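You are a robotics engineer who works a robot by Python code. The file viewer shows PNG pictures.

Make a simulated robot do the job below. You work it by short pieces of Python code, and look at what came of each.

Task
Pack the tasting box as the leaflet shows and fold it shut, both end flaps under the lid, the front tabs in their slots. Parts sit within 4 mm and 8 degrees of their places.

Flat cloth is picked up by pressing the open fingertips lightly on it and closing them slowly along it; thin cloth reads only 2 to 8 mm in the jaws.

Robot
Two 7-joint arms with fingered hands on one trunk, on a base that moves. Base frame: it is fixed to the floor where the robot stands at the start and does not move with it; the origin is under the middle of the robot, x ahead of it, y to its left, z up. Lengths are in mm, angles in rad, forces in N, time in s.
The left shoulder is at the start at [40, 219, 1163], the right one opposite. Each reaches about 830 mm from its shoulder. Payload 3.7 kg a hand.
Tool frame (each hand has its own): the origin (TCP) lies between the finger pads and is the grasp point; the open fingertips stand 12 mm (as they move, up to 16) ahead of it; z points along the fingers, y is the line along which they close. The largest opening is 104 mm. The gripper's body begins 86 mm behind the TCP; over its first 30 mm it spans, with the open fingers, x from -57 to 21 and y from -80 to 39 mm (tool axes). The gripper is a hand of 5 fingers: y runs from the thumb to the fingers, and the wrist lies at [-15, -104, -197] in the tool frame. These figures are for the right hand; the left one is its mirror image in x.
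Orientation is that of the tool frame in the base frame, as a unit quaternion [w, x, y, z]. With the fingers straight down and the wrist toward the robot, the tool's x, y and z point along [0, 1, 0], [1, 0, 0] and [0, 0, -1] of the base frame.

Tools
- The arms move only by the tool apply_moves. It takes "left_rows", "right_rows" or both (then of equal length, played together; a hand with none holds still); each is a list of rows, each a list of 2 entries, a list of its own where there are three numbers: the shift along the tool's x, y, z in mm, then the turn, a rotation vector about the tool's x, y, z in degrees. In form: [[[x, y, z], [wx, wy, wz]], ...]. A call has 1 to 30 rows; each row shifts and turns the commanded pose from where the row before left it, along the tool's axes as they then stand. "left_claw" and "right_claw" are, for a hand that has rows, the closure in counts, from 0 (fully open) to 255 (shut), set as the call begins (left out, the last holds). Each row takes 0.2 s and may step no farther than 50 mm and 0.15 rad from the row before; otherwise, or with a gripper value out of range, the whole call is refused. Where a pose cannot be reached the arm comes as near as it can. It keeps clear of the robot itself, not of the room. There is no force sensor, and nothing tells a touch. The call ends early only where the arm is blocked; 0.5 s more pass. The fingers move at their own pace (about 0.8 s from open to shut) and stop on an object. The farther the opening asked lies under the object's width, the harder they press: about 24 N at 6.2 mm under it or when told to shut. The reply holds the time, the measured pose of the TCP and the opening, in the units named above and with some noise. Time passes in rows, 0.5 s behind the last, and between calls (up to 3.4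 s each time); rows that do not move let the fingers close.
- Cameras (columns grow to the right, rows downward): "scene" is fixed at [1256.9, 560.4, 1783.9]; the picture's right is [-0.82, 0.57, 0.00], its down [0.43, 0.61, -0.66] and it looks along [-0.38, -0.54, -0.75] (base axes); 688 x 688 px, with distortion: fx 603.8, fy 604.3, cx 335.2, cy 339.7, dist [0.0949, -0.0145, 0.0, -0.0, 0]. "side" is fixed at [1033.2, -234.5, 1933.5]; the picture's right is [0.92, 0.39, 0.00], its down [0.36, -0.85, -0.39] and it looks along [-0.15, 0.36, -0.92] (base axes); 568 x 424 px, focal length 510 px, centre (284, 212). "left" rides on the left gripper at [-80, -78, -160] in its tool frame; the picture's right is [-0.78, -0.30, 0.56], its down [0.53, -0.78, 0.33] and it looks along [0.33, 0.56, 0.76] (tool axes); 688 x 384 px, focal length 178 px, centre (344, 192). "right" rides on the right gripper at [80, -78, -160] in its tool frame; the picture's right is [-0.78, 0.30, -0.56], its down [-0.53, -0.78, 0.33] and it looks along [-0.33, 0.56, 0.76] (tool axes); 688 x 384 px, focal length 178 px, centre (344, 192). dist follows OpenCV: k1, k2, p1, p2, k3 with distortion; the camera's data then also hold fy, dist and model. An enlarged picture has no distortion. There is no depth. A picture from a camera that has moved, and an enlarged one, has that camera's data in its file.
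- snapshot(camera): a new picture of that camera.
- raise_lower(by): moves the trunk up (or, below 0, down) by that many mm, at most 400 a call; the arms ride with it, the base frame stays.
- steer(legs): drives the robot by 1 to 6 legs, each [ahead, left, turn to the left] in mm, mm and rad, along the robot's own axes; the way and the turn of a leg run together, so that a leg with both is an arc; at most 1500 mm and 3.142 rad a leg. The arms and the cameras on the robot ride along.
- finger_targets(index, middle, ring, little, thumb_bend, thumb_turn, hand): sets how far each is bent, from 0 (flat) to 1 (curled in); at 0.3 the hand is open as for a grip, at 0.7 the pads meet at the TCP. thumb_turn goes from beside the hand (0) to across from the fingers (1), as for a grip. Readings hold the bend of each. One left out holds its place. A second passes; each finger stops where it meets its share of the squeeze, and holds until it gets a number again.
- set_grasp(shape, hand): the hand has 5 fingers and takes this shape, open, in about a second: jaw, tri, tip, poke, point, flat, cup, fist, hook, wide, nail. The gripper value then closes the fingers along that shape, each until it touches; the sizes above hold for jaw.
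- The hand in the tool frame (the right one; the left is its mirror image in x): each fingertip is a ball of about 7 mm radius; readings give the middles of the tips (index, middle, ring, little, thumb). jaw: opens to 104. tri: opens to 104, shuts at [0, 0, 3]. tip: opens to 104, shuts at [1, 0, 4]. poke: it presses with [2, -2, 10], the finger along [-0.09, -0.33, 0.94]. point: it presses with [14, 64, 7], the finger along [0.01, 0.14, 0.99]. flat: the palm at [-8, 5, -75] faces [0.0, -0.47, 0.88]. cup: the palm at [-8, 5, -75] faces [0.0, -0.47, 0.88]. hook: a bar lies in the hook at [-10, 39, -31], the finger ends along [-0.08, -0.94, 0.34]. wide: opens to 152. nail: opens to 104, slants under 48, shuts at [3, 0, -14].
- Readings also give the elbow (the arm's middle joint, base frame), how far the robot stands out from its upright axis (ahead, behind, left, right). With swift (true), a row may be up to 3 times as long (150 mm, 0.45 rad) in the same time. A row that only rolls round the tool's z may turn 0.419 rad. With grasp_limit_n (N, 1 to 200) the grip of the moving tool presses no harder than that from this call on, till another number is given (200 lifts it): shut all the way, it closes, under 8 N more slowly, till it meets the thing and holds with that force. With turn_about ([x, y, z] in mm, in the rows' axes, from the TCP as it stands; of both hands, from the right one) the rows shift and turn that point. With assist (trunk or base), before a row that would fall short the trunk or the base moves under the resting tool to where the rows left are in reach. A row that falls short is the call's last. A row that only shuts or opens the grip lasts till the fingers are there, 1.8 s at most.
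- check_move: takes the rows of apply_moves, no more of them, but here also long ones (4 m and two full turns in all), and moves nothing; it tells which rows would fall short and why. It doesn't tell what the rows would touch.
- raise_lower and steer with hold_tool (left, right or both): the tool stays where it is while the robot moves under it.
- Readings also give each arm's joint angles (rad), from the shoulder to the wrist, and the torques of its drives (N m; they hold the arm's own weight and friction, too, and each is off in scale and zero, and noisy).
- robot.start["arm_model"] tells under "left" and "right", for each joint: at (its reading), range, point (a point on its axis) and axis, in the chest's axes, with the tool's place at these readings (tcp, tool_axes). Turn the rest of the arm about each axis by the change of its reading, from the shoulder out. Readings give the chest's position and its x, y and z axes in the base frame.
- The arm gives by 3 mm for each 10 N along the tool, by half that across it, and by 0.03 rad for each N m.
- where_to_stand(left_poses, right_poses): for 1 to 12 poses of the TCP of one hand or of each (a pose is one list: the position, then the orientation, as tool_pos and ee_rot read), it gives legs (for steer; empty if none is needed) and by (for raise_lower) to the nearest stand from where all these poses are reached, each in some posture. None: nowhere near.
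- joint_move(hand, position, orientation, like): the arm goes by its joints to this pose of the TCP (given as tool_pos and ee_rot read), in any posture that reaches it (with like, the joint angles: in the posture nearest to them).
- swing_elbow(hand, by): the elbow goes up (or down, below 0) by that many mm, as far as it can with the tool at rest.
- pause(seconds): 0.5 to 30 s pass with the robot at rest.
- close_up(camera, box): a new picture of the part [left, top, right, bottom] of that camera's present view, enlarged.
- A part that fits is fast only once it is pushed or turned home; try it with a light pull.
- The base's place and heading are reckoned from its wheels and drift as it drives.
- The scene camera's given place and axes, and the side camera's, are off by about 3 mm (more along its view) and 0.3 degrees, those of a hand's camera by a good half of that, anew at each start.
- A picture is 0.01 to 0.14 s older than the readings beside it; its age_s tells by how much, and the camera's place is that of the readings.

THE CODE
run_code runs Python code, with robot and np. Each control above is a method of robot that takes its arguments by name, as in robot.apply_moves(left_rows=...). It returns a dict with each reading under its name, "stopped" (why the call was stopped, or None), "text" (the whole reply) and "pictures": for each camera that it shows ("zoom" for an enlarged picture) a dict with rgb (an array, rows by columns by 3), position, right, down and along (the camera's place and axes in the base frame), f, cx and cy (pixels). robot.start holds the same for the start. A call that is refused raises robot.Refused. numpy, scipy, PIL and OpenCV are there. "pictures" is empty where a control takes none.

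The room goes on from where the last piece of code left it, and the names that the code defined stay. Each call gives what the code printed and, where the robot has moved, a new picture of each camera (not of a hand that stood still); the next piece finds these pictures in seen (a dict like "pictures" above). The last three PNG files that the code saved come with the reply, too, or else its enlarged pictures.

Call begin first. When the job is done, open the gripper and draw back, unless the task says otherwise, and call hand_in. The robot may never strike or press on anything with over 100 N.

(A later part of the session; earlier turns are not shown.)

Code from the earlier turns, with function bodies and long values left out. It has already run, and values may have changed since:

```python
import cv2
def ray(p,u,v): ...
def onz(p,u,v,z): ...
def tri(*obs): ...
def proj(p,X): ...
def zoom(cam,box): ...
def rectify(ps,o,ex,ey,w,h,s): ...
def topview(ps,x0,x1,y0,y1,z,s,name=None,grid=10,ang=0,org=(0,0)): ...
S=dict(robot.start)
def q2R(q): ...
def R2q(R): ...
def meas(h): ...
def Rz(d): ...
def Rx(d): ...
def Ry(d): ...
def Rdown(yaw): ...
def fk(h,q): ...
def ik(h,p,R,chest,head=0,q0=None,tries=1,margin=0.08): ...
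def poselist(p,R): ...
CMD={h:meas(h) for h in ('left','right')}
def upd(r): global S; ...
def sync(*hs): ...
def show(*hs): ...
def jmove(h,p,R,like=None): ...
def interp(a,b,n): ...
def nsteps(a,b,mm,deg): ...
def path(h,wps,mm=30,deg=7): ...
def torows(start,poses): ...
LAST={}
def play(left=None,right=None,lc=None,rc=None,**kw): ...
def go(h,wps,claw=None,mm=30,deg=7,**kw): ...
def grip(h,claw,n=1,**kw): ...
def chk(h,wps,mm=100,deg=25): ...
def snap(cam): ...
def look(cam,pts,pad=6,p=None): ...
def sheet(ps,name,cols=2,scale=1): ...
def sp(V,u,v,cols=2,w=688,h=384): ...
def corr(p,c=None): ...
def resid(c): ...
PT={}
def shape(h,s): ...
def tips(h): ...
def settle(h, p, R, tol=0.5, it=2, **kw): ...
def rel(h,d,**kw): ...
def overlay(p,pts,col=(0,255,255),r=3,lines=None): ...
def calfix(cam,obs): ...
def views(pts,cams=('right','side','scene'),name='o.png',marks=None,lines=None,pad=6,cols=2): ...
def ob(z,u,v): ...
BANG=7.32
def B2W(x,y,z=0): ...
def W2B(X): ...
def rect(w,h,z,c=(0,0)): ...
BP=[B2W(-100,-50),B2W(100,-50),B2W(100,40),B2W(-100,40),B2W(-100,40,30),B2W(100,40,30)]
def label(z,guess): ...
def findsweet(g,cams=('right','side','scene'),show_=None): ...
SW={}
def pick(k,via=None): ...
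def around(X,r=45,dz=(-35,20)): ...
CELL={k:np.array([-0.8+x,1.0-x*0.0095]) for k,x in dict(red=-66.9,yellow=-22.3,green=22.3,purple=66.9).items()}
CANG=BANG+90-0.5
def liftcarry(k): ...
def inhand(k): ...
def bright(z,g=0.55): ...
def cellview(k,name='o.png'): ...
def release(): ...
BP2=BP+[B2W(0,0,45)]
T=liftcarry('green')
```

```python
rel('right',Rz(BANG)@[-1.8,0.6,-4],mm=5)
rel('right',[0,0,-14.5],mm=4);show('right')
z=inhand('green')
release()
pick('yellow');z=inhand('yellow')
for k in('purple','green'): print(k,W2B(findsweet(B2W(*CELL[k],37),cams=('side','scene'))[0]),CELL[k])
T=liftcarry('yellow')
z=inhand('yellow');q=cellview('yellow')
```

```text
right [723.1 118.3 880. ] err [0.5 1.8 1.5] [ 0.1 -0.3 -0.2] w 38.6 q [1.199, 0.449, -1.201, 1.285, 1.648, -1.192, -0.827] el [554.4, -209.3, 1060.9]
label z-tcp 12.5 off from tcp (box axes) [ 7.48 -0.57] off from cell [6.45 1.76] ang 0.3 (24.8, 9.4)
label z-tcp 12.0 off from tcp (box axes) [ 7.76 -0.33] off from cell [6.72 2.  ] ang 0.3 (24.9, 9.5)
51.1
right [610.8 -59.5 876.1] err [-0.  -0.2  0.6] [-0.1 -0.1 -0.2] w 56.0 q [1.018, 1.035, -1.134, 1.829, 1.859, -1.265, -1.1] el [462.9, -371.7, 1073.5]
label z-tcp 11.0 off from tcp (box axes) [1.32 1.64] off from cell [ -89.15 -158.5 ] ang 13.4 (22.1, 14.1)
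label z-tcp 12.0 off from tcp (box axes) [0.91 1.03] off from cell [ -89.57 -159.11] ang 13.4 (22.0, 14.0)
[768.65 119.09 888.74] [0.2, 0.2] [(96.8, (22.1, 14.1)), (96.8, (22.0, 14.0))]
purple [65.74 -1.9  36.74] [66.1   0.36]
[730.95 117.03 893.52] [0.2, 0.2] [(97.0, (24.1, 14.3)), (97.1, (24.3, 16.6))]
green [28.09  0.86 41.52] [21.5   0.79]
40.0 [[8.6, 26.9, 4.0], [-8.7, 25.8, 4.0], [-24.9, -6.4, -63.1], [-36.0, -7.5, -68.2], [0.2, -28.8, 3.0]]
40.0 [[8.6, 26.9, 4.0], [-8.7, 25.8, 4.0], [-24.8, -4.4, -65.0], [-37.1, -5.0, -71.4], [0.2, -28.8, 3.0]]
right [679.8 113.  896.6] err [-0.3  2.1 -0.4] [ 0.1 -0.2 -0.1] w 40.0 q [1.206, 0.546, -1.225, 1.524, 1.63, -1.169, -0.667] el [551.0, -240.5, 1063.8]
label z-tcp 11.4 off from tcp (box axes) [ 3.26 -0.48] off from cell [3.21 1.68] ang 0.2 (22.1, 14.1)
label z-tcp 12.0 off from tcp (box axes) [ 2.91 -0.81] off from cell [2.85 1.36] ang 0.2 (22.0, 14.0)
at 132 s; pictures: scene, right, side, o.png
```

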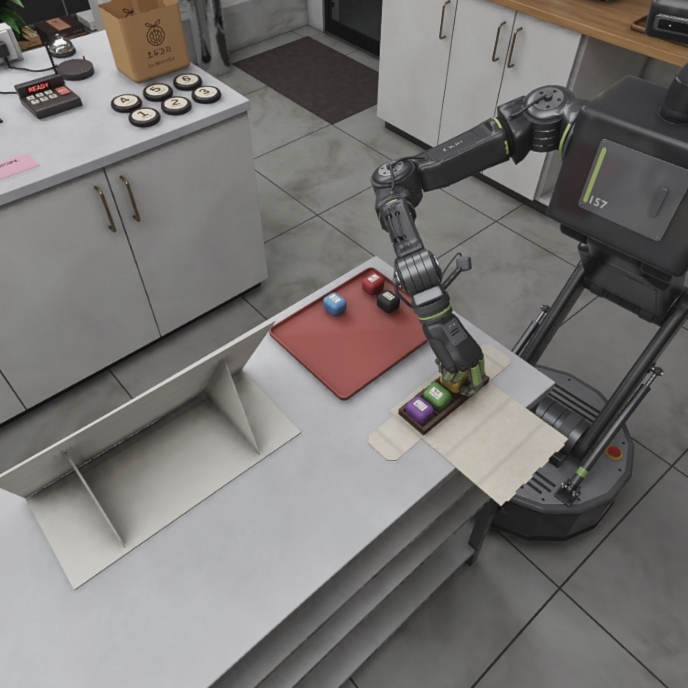

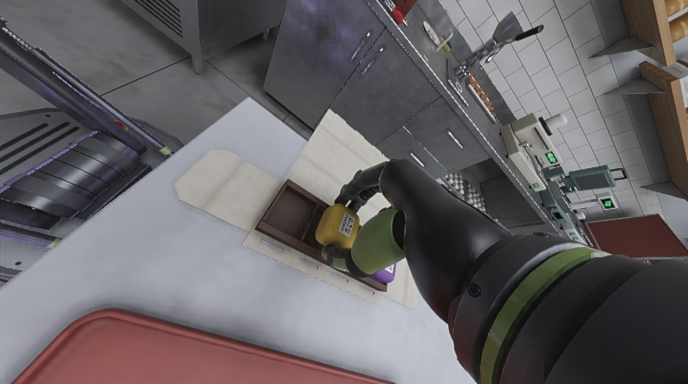

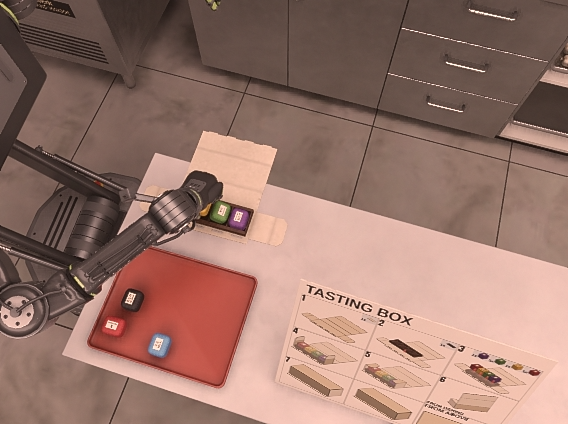

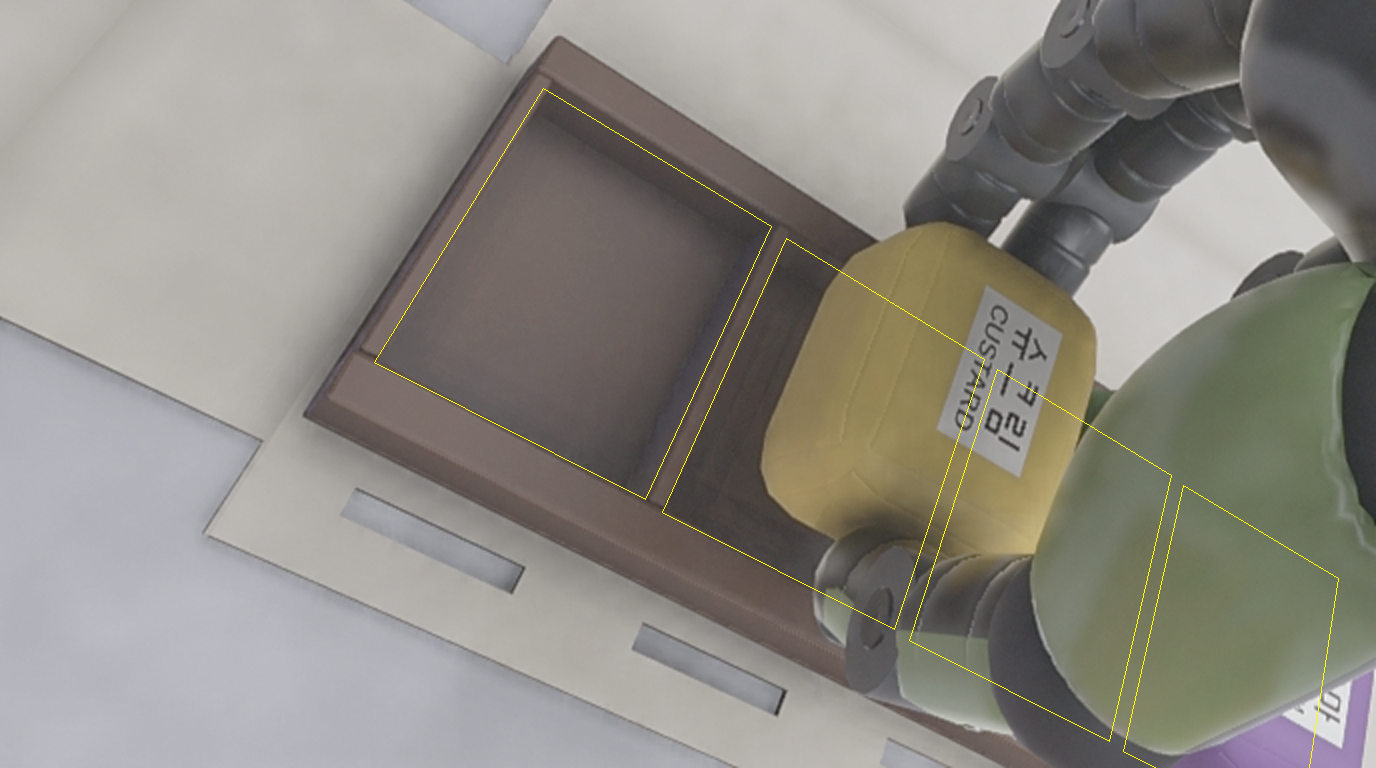

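```python
rel('right',[-20,0,30],mm=15)
V=views(around(B2W(30,0,25),60,(-25,25)),cams=('right','side','scene'),lines=[rect(41.5,47.5,15.5,CELL[c]) for c in CELL])
```

```text
at 133 s; pictures: scene, right, side, o.png
```

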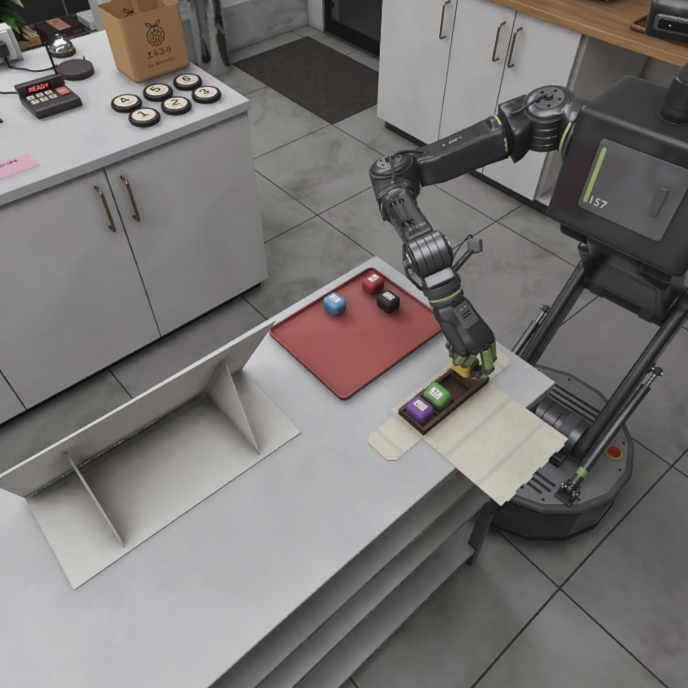

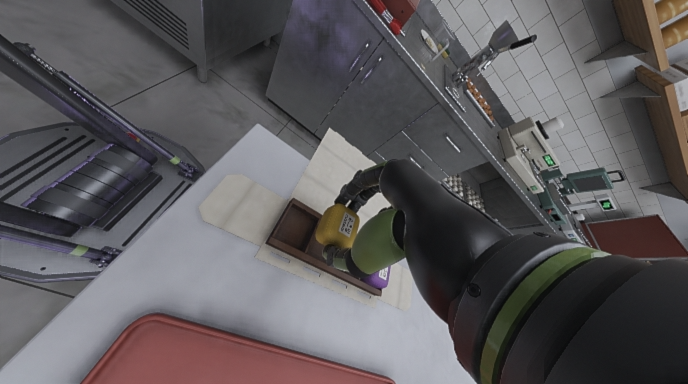

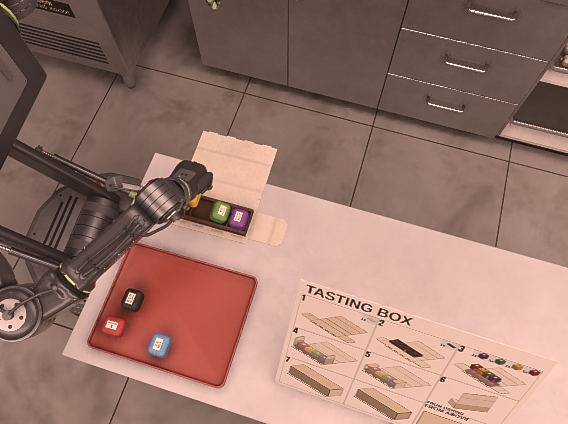

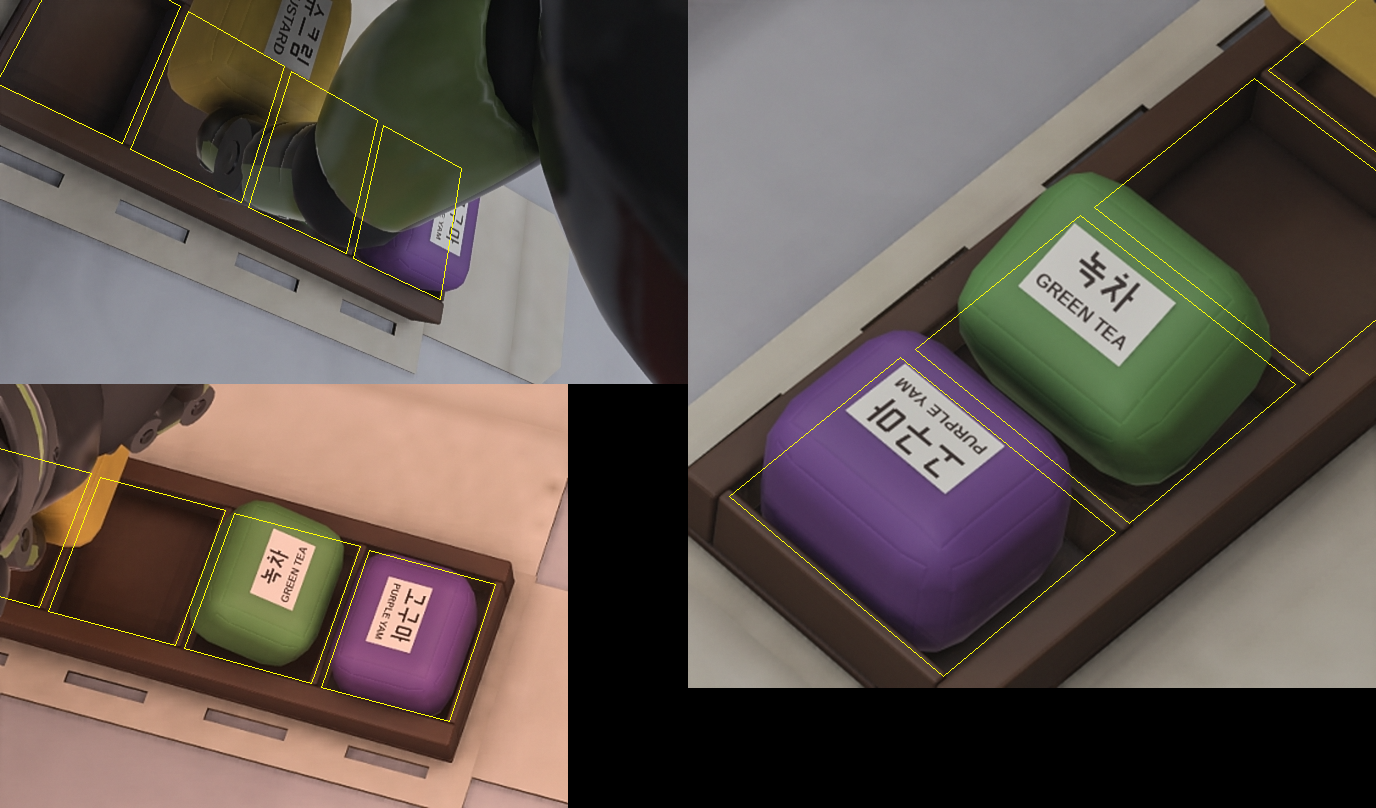

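```python
for k in CELL: CELL[k]=CELL[k]+[-0.5,0]
T=B2W(CELL['yellow'][0]-2.2,CELL['yellow'][1]+0.3)
go('right',[([T[0],T[1],897],None,12),([T[0],T[1],892],None,5)]);show('right')
z=inhand('yellow');q=cellview('yellow')
V=views(around(B2W(-22,0,25),45,(-25,25)),cams=('scene',),name='o2.png',lines=[rect(41.5,47.5,15.5,CELL[c]) for c in CELL])
```

```text
right [677.4 112.3 894.1] err [-0.   1.5  2.1] [-0.1  0.5 -0.1] w 40.0 q [1.192, 0.543, -1.216, 1.527, 1.625, -1.176, -0.663] el [548.6, -239.1, 1059.9]
label z-tcp 11.2 off from tcp (box axes) [ 1.44 -1.05] off from cell [-0.59  0.72] ang 0.2 (22.2, 14.0)
label z-tcp 12.0 off from tcp (box axes) [ 1.03 -1.44] off from cell [-1.    0.34] ang 0.2 (22.1, 14.0)
at 134 s; pictures: scene, right, side, o.png, o2.png
```

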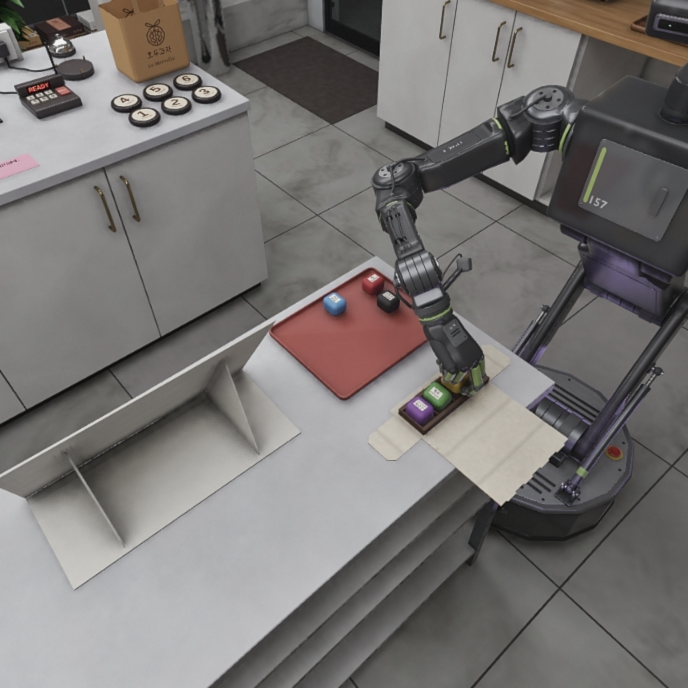

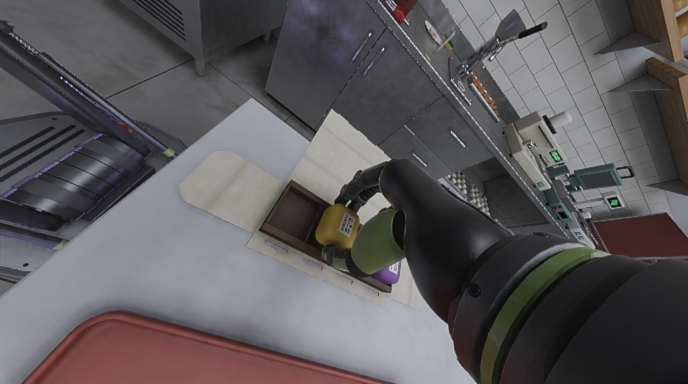

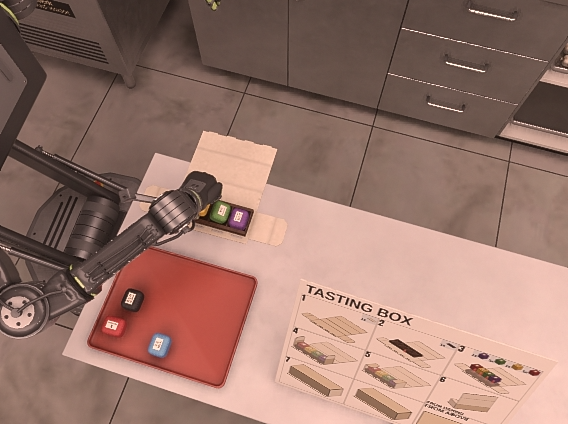

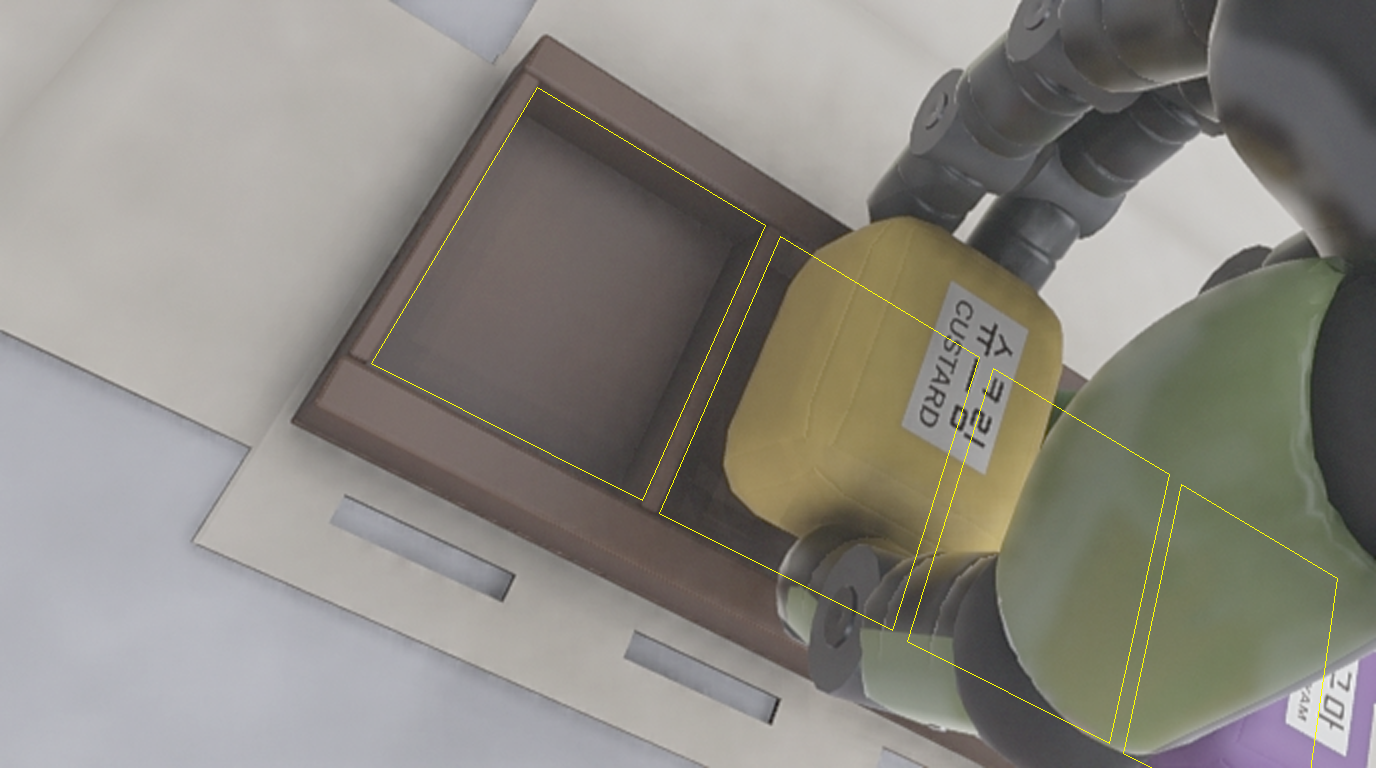

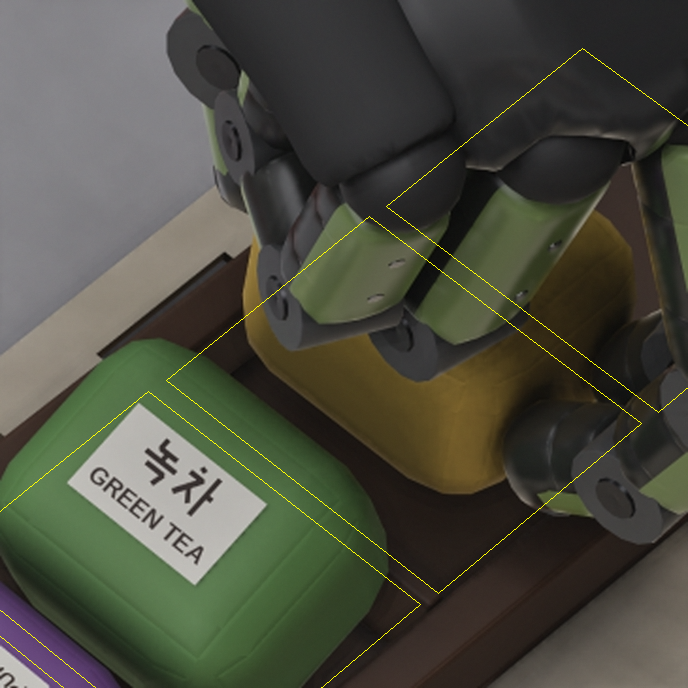

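```python
def labpix():
    z=robot.close_up(camera='right',box=[325,200,375,250])['pictures']['zoom'];z['cam']='right'
    p,R=meas('right');X,a,wh=label(z,onz(corr(z),344,192,p[2]+11.5))
    return proj(corr(z),X).round(),wh,round(a-CANG,1)
def lower(total,step=3):
    u0,wh0,a0=labpix();print(u0,wh0,a0);d=0
    while d<total-0.01:
        s=min(step,total-d);rel('right',[0,0,-s],mm=3);d+=s
        u,wh,a=labpix();print(d,meas('right')[0][2],u,wh,a)
        if np.linalg.norm(u-u0)>12: print('caught');return False
    return True
rel('right',Rz(BANG)@[0.6,0,0])
ok=lower(13.5)
```

```text
[323. 188.] (22.1, 13.9) 0.5
3 889.6 [325. 191.] (22.2, 14.0) 2.2
6 888.2 [318. 187.] (21.8, 14.0) 1.3
9 885.0 [318. 187.] (21.7, 14.0) 1.5
12 880.8 [316. 187.] (22.0, 14.2) 0.2
13.5 881.4 [316. 186.] (21.9, 14.1) -0.3
at 138 s; pictures: scene, right, side, 319_zoom.png, 321_zoom.png, 323_zoom.png
```

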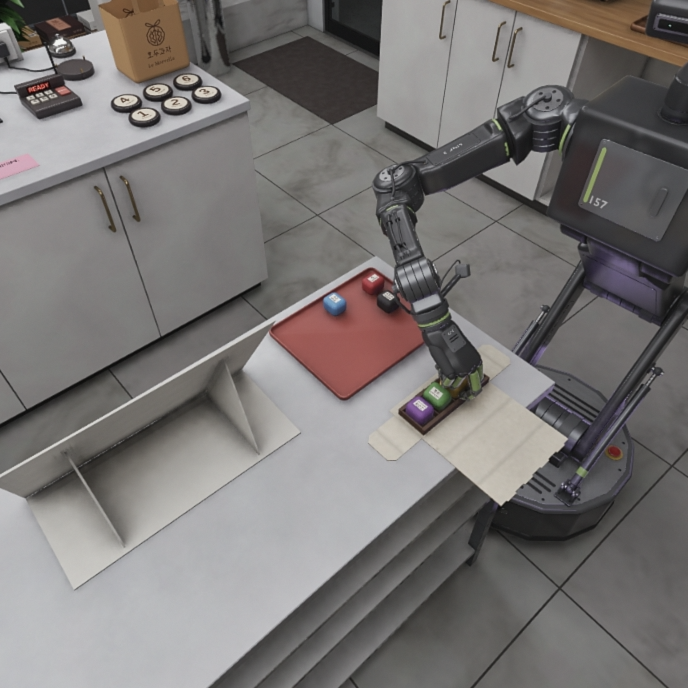

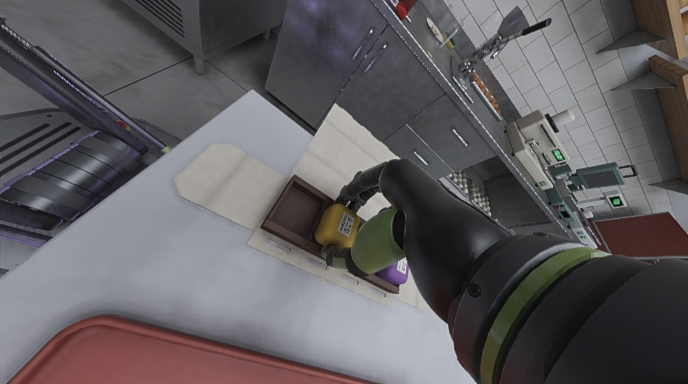

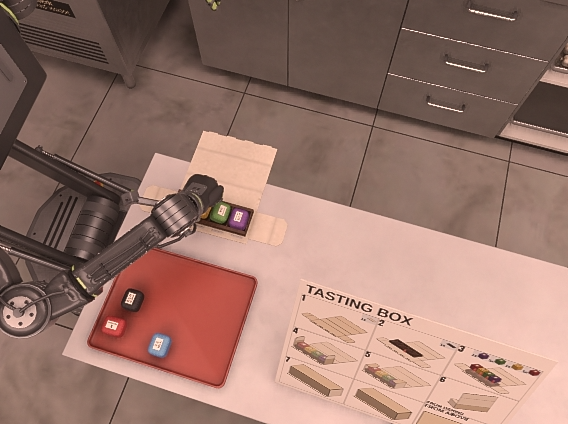

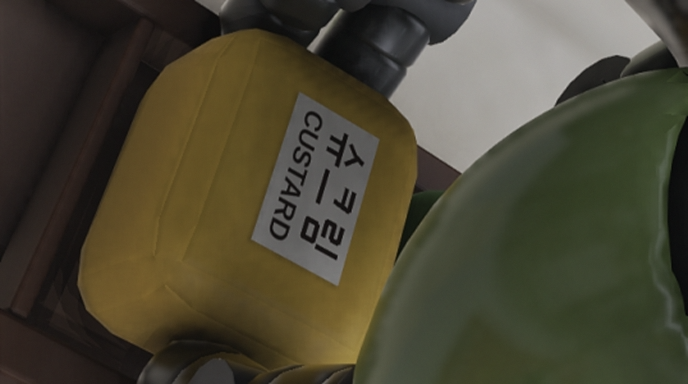

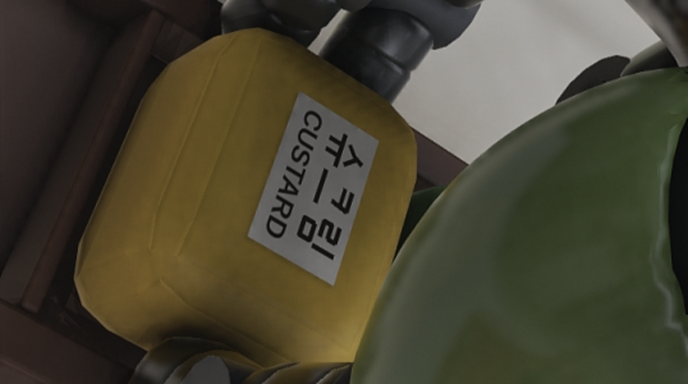

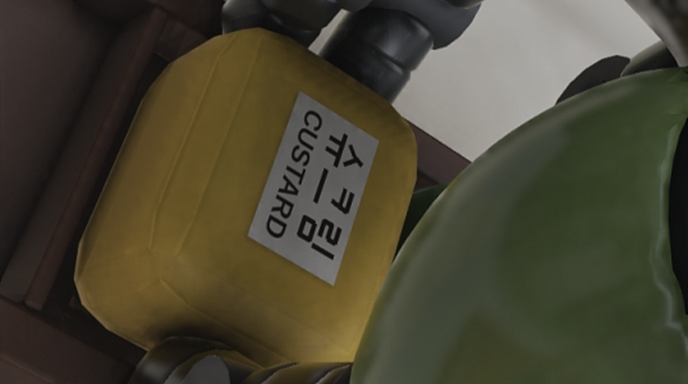

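```python
release()
go('right',[([700,20,960],Rdown(80))])
def labelquad(z,guess):
    pc=corr(z);im=z['rgb'].astype(float);mn=im.min(2);u,v=proj(pc,guess)
    s=(np.linalg.norm(proj(pc,np.array(guess)+[20,0,0])-[u,v])+np.linalg.norm(proj(pc,np.array(guess)+[0,20,0])-[u,v]))/2
    Y,X=np.mgrid[:im.shape[0],:im.shape[1]];roi=np.hypot(X-u,Y-v)<s*1.05
    th=0.75*np.percentile(mn[np.hypot(X-u,Y-v)<s*0.5],85)
    m=cv2.morphologyEx(((mn>th)&roi).astype(np.uint8),cv2.MORPH_CLOSE,np.ones((3,3)))
    cs,_=cv2.findContours(m,cv2.RETR_EXTERNAL,cv2.CHAIN_APPROX_NONE)
    c=cv2.convexHull(max(cs,key=lambda c:cv2.contourArea(cv2.convexHull(c))))
    e=2
    while len(cv2.approxPolyDP(c,e,True))>4: e+=0.5
    q=cv2.approxPolyDP(c,e,True)[:,0]+0.5
    W=np.array([W2B(onz(pc,a,b,guess[2])) for a,b in q]);d=W-W.mean(0)
    return pc,q[np.argsort(np.arctan2(d[:,1],d[:,0]))]
def sweetpose(g,cams=('side','scene')):
    qs=[labelquad(look(c,around(g,30,(-10,5)),2),g) for c in cams]
    C=np.array([W2B(tri(*[(pc,*q[i]) for pc,q in qs])[0]) for i in range(4)])
    ex=(C[1]+C[2]-C[0]-C[3])/2;ey=(C[2]+C[3]-C[0]-C[1])/2
    print('centre',C.mean(0),'size',np.linalg.norm(ex).round(1),np.linalg.norm(ey).round(1),'tilt x',np.degrees(np.arcsin(ex[2]/np.linalg.norm(ex))).round(1),'tilt y',np.degrees(np.arcsin(ey[2]/np.linalg.norm(ey))).round(1),'yaw',np.degrees(np.arctan2(-ey[0],ey[1])).round(1))
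    return C.mean(0),ex,ey
for k in('yellow','purple'): sweetpose(B2W(*CELL[k],37))
gp=sweetpose(B2W(28,1,41))
V=views(BP2,lines=[rect(41.5,47.5,15.5,CELL[c]) for c in CELL],marks=[PT[k] for k in('fn','ff','bn','bf')])
```

```text
51.5
centre [-23.96  -0.67  33.66] size 25.3 24.9 tilt x 25.5 tilt y -5.3 yaw 23.1
centre [65.72 -1.84 36.87] size 13.8 21.8 tilt x -0.3 tilt y 0.0 yaw -0.5
centre [28.09  0.88 41.6 ] size 13.8 21.7 tilt x -25.1 tilt y 0.3 yaw -0.2
at 144 s; pictures: scene, right, side, o.png
```

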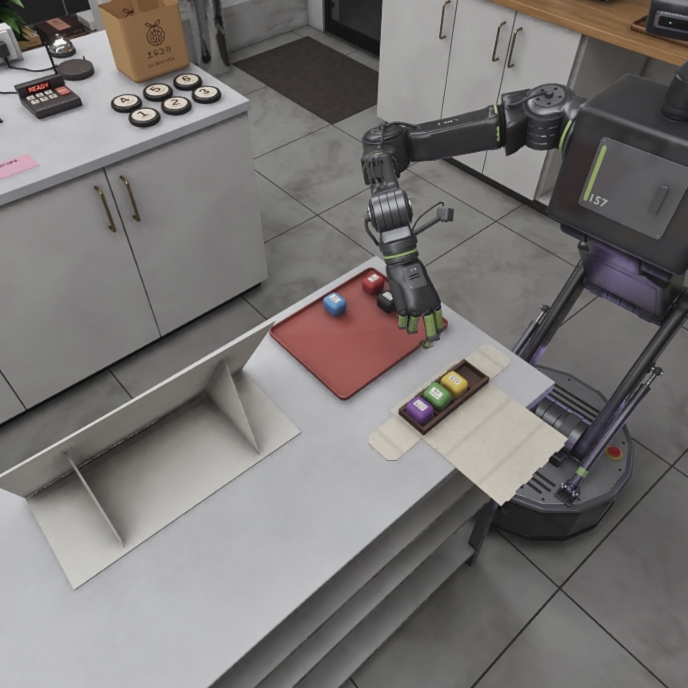

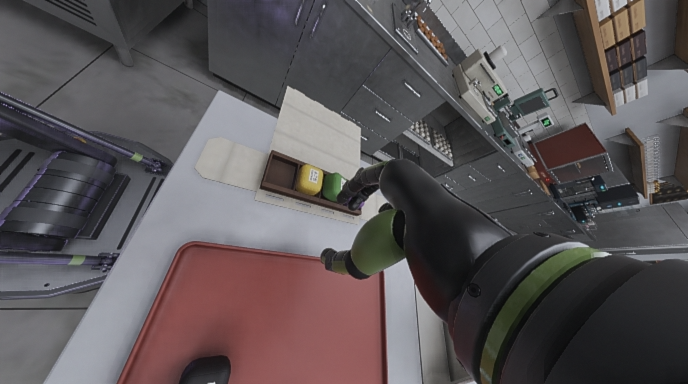

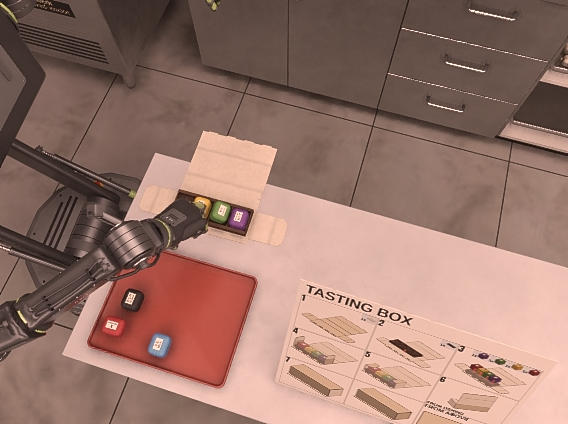

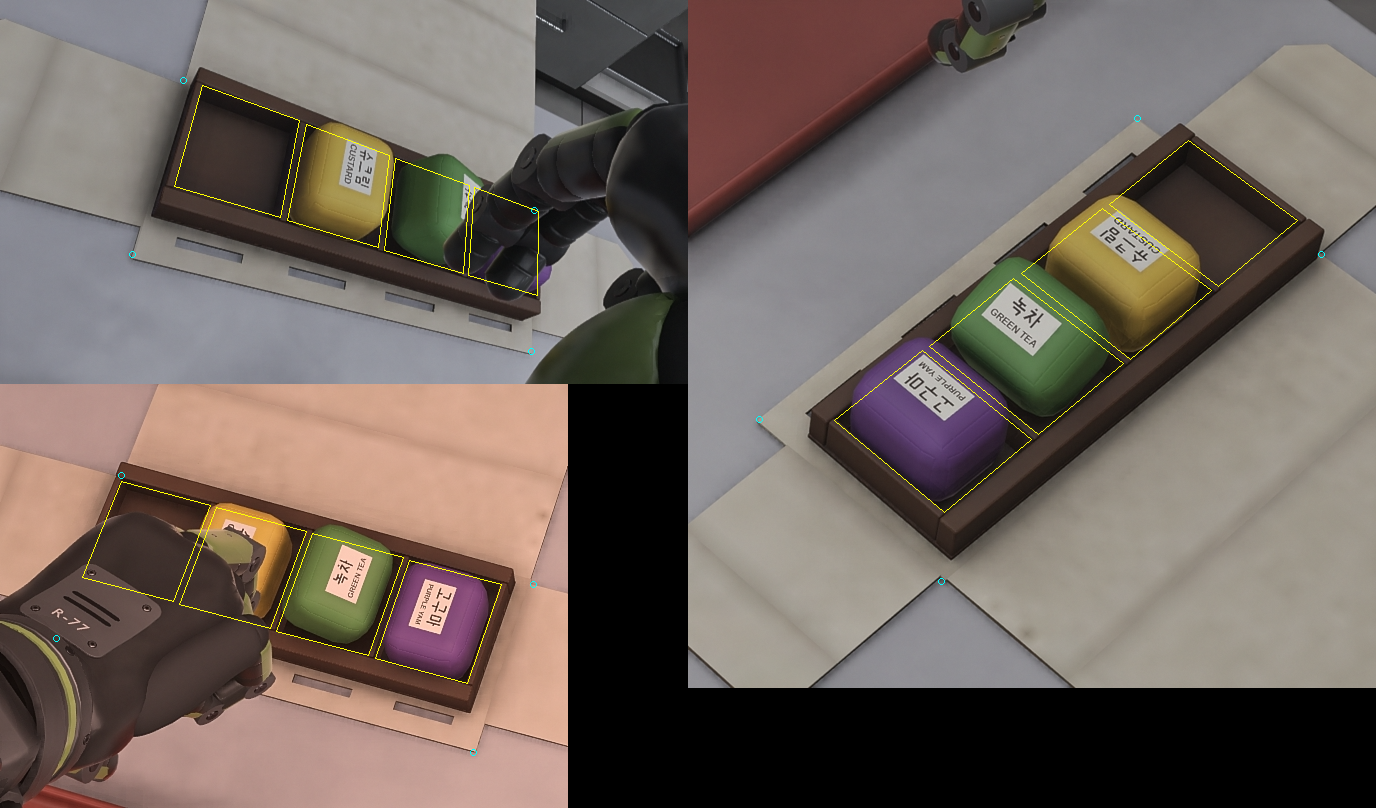

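```python
RB=Rz(BANG)
def Rbox(yaw,ty=0,tx=0): return RB@Ry(ty)@Rx(tx)@Rdown(yaw)
Rg=Rbox(89.8,25);n=RB@np.array([np.sin(np.radians(25)),0,np.cos(np.radians(25))])
G=B2W(28.1,0.9,41.6)-10.5*n+RB@[-1.0,0,0]
chk('right',[(G+45*n,Rg),(G,Rg)])
go('right',[(G+50*n,Rg),(G+20*n,Rg,12),(G,Rg,7)],claw=120);show('right')
V=views(around(B2W(22,0,25),50,(-25,40)),cams=('right','scene'),marks=tips('right')[[0,1,4]])
```

```text
right hand would fall short: row 2 (row 2: the arm is stretched; short by 4.0 mm and 0.017 rad; another posture of the arm reaches the last pose; with assist the robot looks for a place from which the rows are in reach)
right fingertips at the last pose, as now bent (base frame): [[713.0, 149.0, 885.0], [729.0, 151.0, 877.0], [773.0, 116.0, 924.0], [787.0, 116.0, 925.0], [729.0, 84.0, 882.0]]
right [744.  117.6 932.3] err [18.4  1.2 48.2] [-0.1 -1.1 -0.9] w 54.3 q [1.412, 0.065, -1.159, 0.36, 1.883, -1.674, -1.063] el [573.6, -84.7, 1120.5]
at 146 s; pictures: scene, right, side, o.png
```

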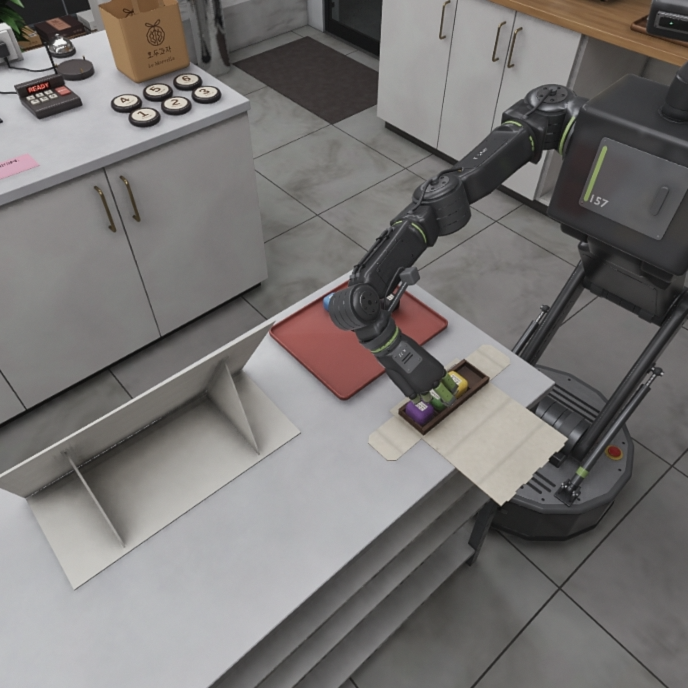

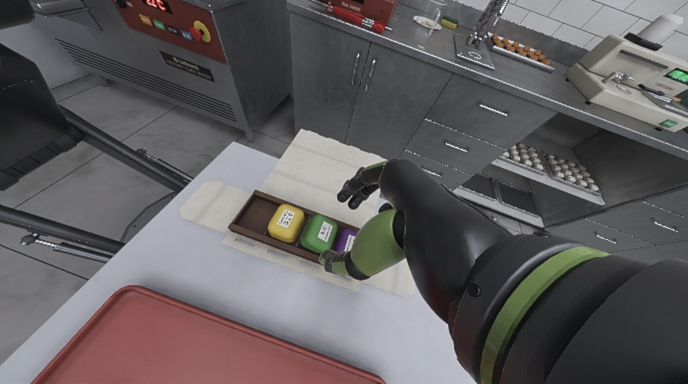

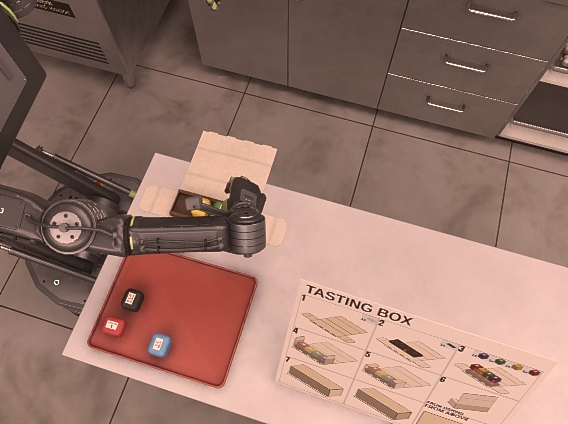

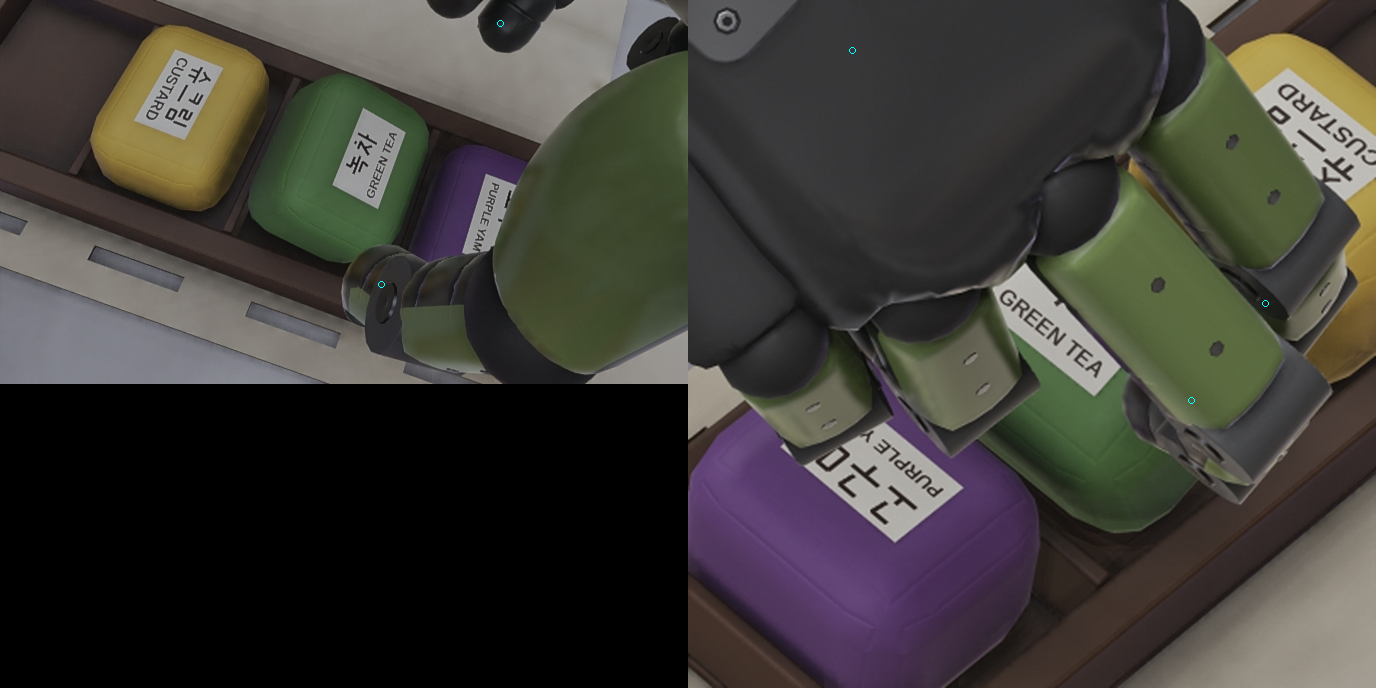

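```python
print(S['text'][:500])
def play(left=None,right=None,lc=None,rc=None,**kw):
    seq={h:list(v) for h,v in (('left',left),('right',right)) if v is not None}
    n=max(len(v) for v in seq.values())
    for h in seq: seq[h]+= [seq[h][-1]]*(n-len(seq[h]))
    chk_=kw.pop('check',True)
    for i in range(0,n,30):
        a={}
        for h in seq: a[h+'_rows']=torows(CMD[h],seq[h][i:i+30])
        if chk_ and len(seq[list(seq)[0]][i:i+30])>3:
            t=robot.check_move(**a)['text']
            if 'fall short' in t: print(t[:600]);raise RuntimeError('would fall short')
        if lc is not None: a['left_claw']=int(lc)
        if rc is not None: a['right_claw']=int(rc)
        r=upd(robot.apply_moves(**a,**kw));LAST.update(r['pictures'])
        for h in seq: CMD[h]=seq[h][i:i+30][-1]
        extra=[l for l in r['text'].split('\n') if not any(l.startswith(k) for k in('clock','left_','right_','trunk','robot x','stands','chest'))]
        if extra: print('NOTE:',extra)
        if r.get('stopped') or any('short' in l for l in extra):
            sync(*seq.keys());raise RuntimeError('stopped')
    return r
sync('right')
Rg=Rbox(89.8,13)
print(robot.check_move(right_rows=[[[0,0,0],[0,0,0]]])['text'])
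go('right',[(G+45*n,Rg)]);show('right')
```

```text
12.82 times; it has an f, cx and cy of its own
every row is in reach
right fingertips at the last pose, as now bent (base frame): [[732.0, 149.0, 931.0], [747.0, 152.0, 924.0], [791.0, 115.0, 972.0], [805.0, 114.0, 973.0], [748.0, 81.0, 929.0]]
NOTE: ["right joints allow a turn about the tool's z of: [2.967, -0.175]"]
right [745.2 117.6 924.6] err [ 0.8 -1.2 -0.3] [0.2 0.  0. ] w 54.3 q [1.33, 0.262, -1.154, 0.829, 1.817, -1.478, -0.946] el [574.4, -150.5, 1097.4]
at 147 s; pictures: scene, right, side
```

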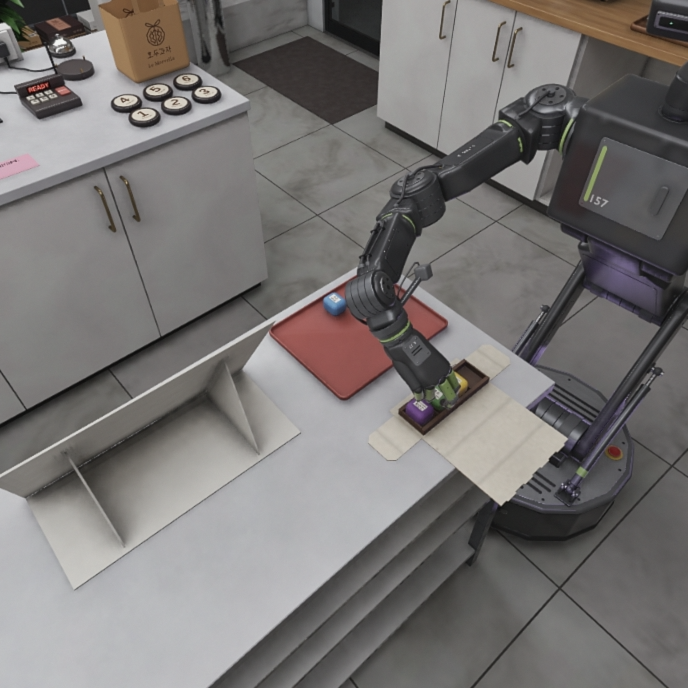

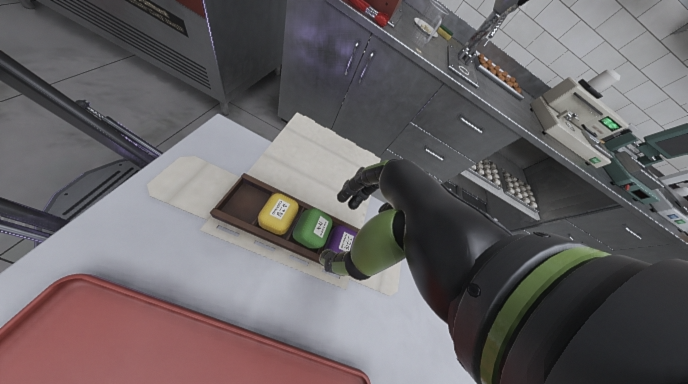

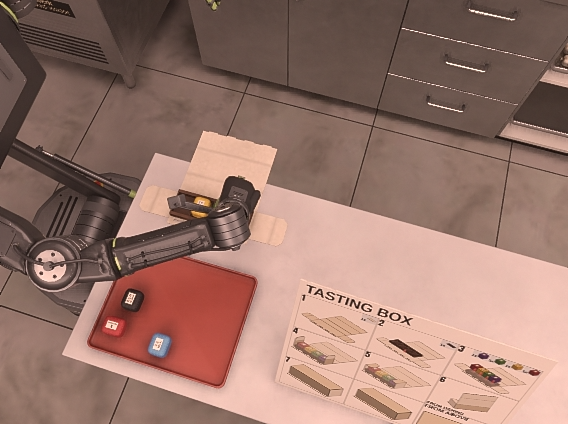

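```python
go('right',[(G+[0,0,25],Rg,12),(G,Rg,7)]);show('right')
grip('right',255,4,grasp_limit_n=6);print(S['right_gripper_width'],S['right_fingertips'])
rel('right',RB@[0.5,0,12],mm=4);rel('right',[0,0,24],mm=8)
Rl=Rbox(89.5,-12)
T=B2W(CELL['green'][0]-1.5,CELL['green'][1],58)
go('right',[(T,Rl)],deg=5);show('right')
V=views(around(B2W(22,0,45),50,(-35,40)),cams=('right','scene'),marks=tips('right')[[0,1,4]],lines=[rect(41.5,47.5,15.5,CELL[c]) for c in CELL])
```

```text
NOTE: ["right joints allow a turn about the tool's z of: [3.142, -0.349]"]
right [726.6 114.9 882.6] err [ 1.  -1.5 -1.5] [0.2 0.  0. ] w 54.3 q [1.25, 0.319, -1.197, 0.951, 1.819, -1.389, -0.925] el [566.4, -171.7, 1068.5]
NOTE: ["right joints allow a turn about the tool's z of: [3.142, -0.349]"]
38.7 [[8.4, 25.2, 3.4], [-7.7, 26.2, 4.3], [-25.5, -6.6, -63.1], [-35.9, -6.1, -68.1], [0.2, -28.9, 3.1]]
NOTE: ["right joints allow a turn about the tool's z of: [3.142, -0.349]"]
NOTE: ["right joints allow a turn about the tool's z of: [3.142, -0.349]"]
NOTE: ["right joints allow a turn about the tool's z of: [3.316, -2.269]"]
right [722.  114.8 909.5] err [-0.4 -1.1 -0.5] [0.3 0.1 0.5] w 38.7 q [1.223, 0.557, -1.227, 1.524, 1.52, -1.068, -0.744] el [552.5, -243.8, 1074.2]
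at 155 s; pictures: scene, right, side, o.png
```

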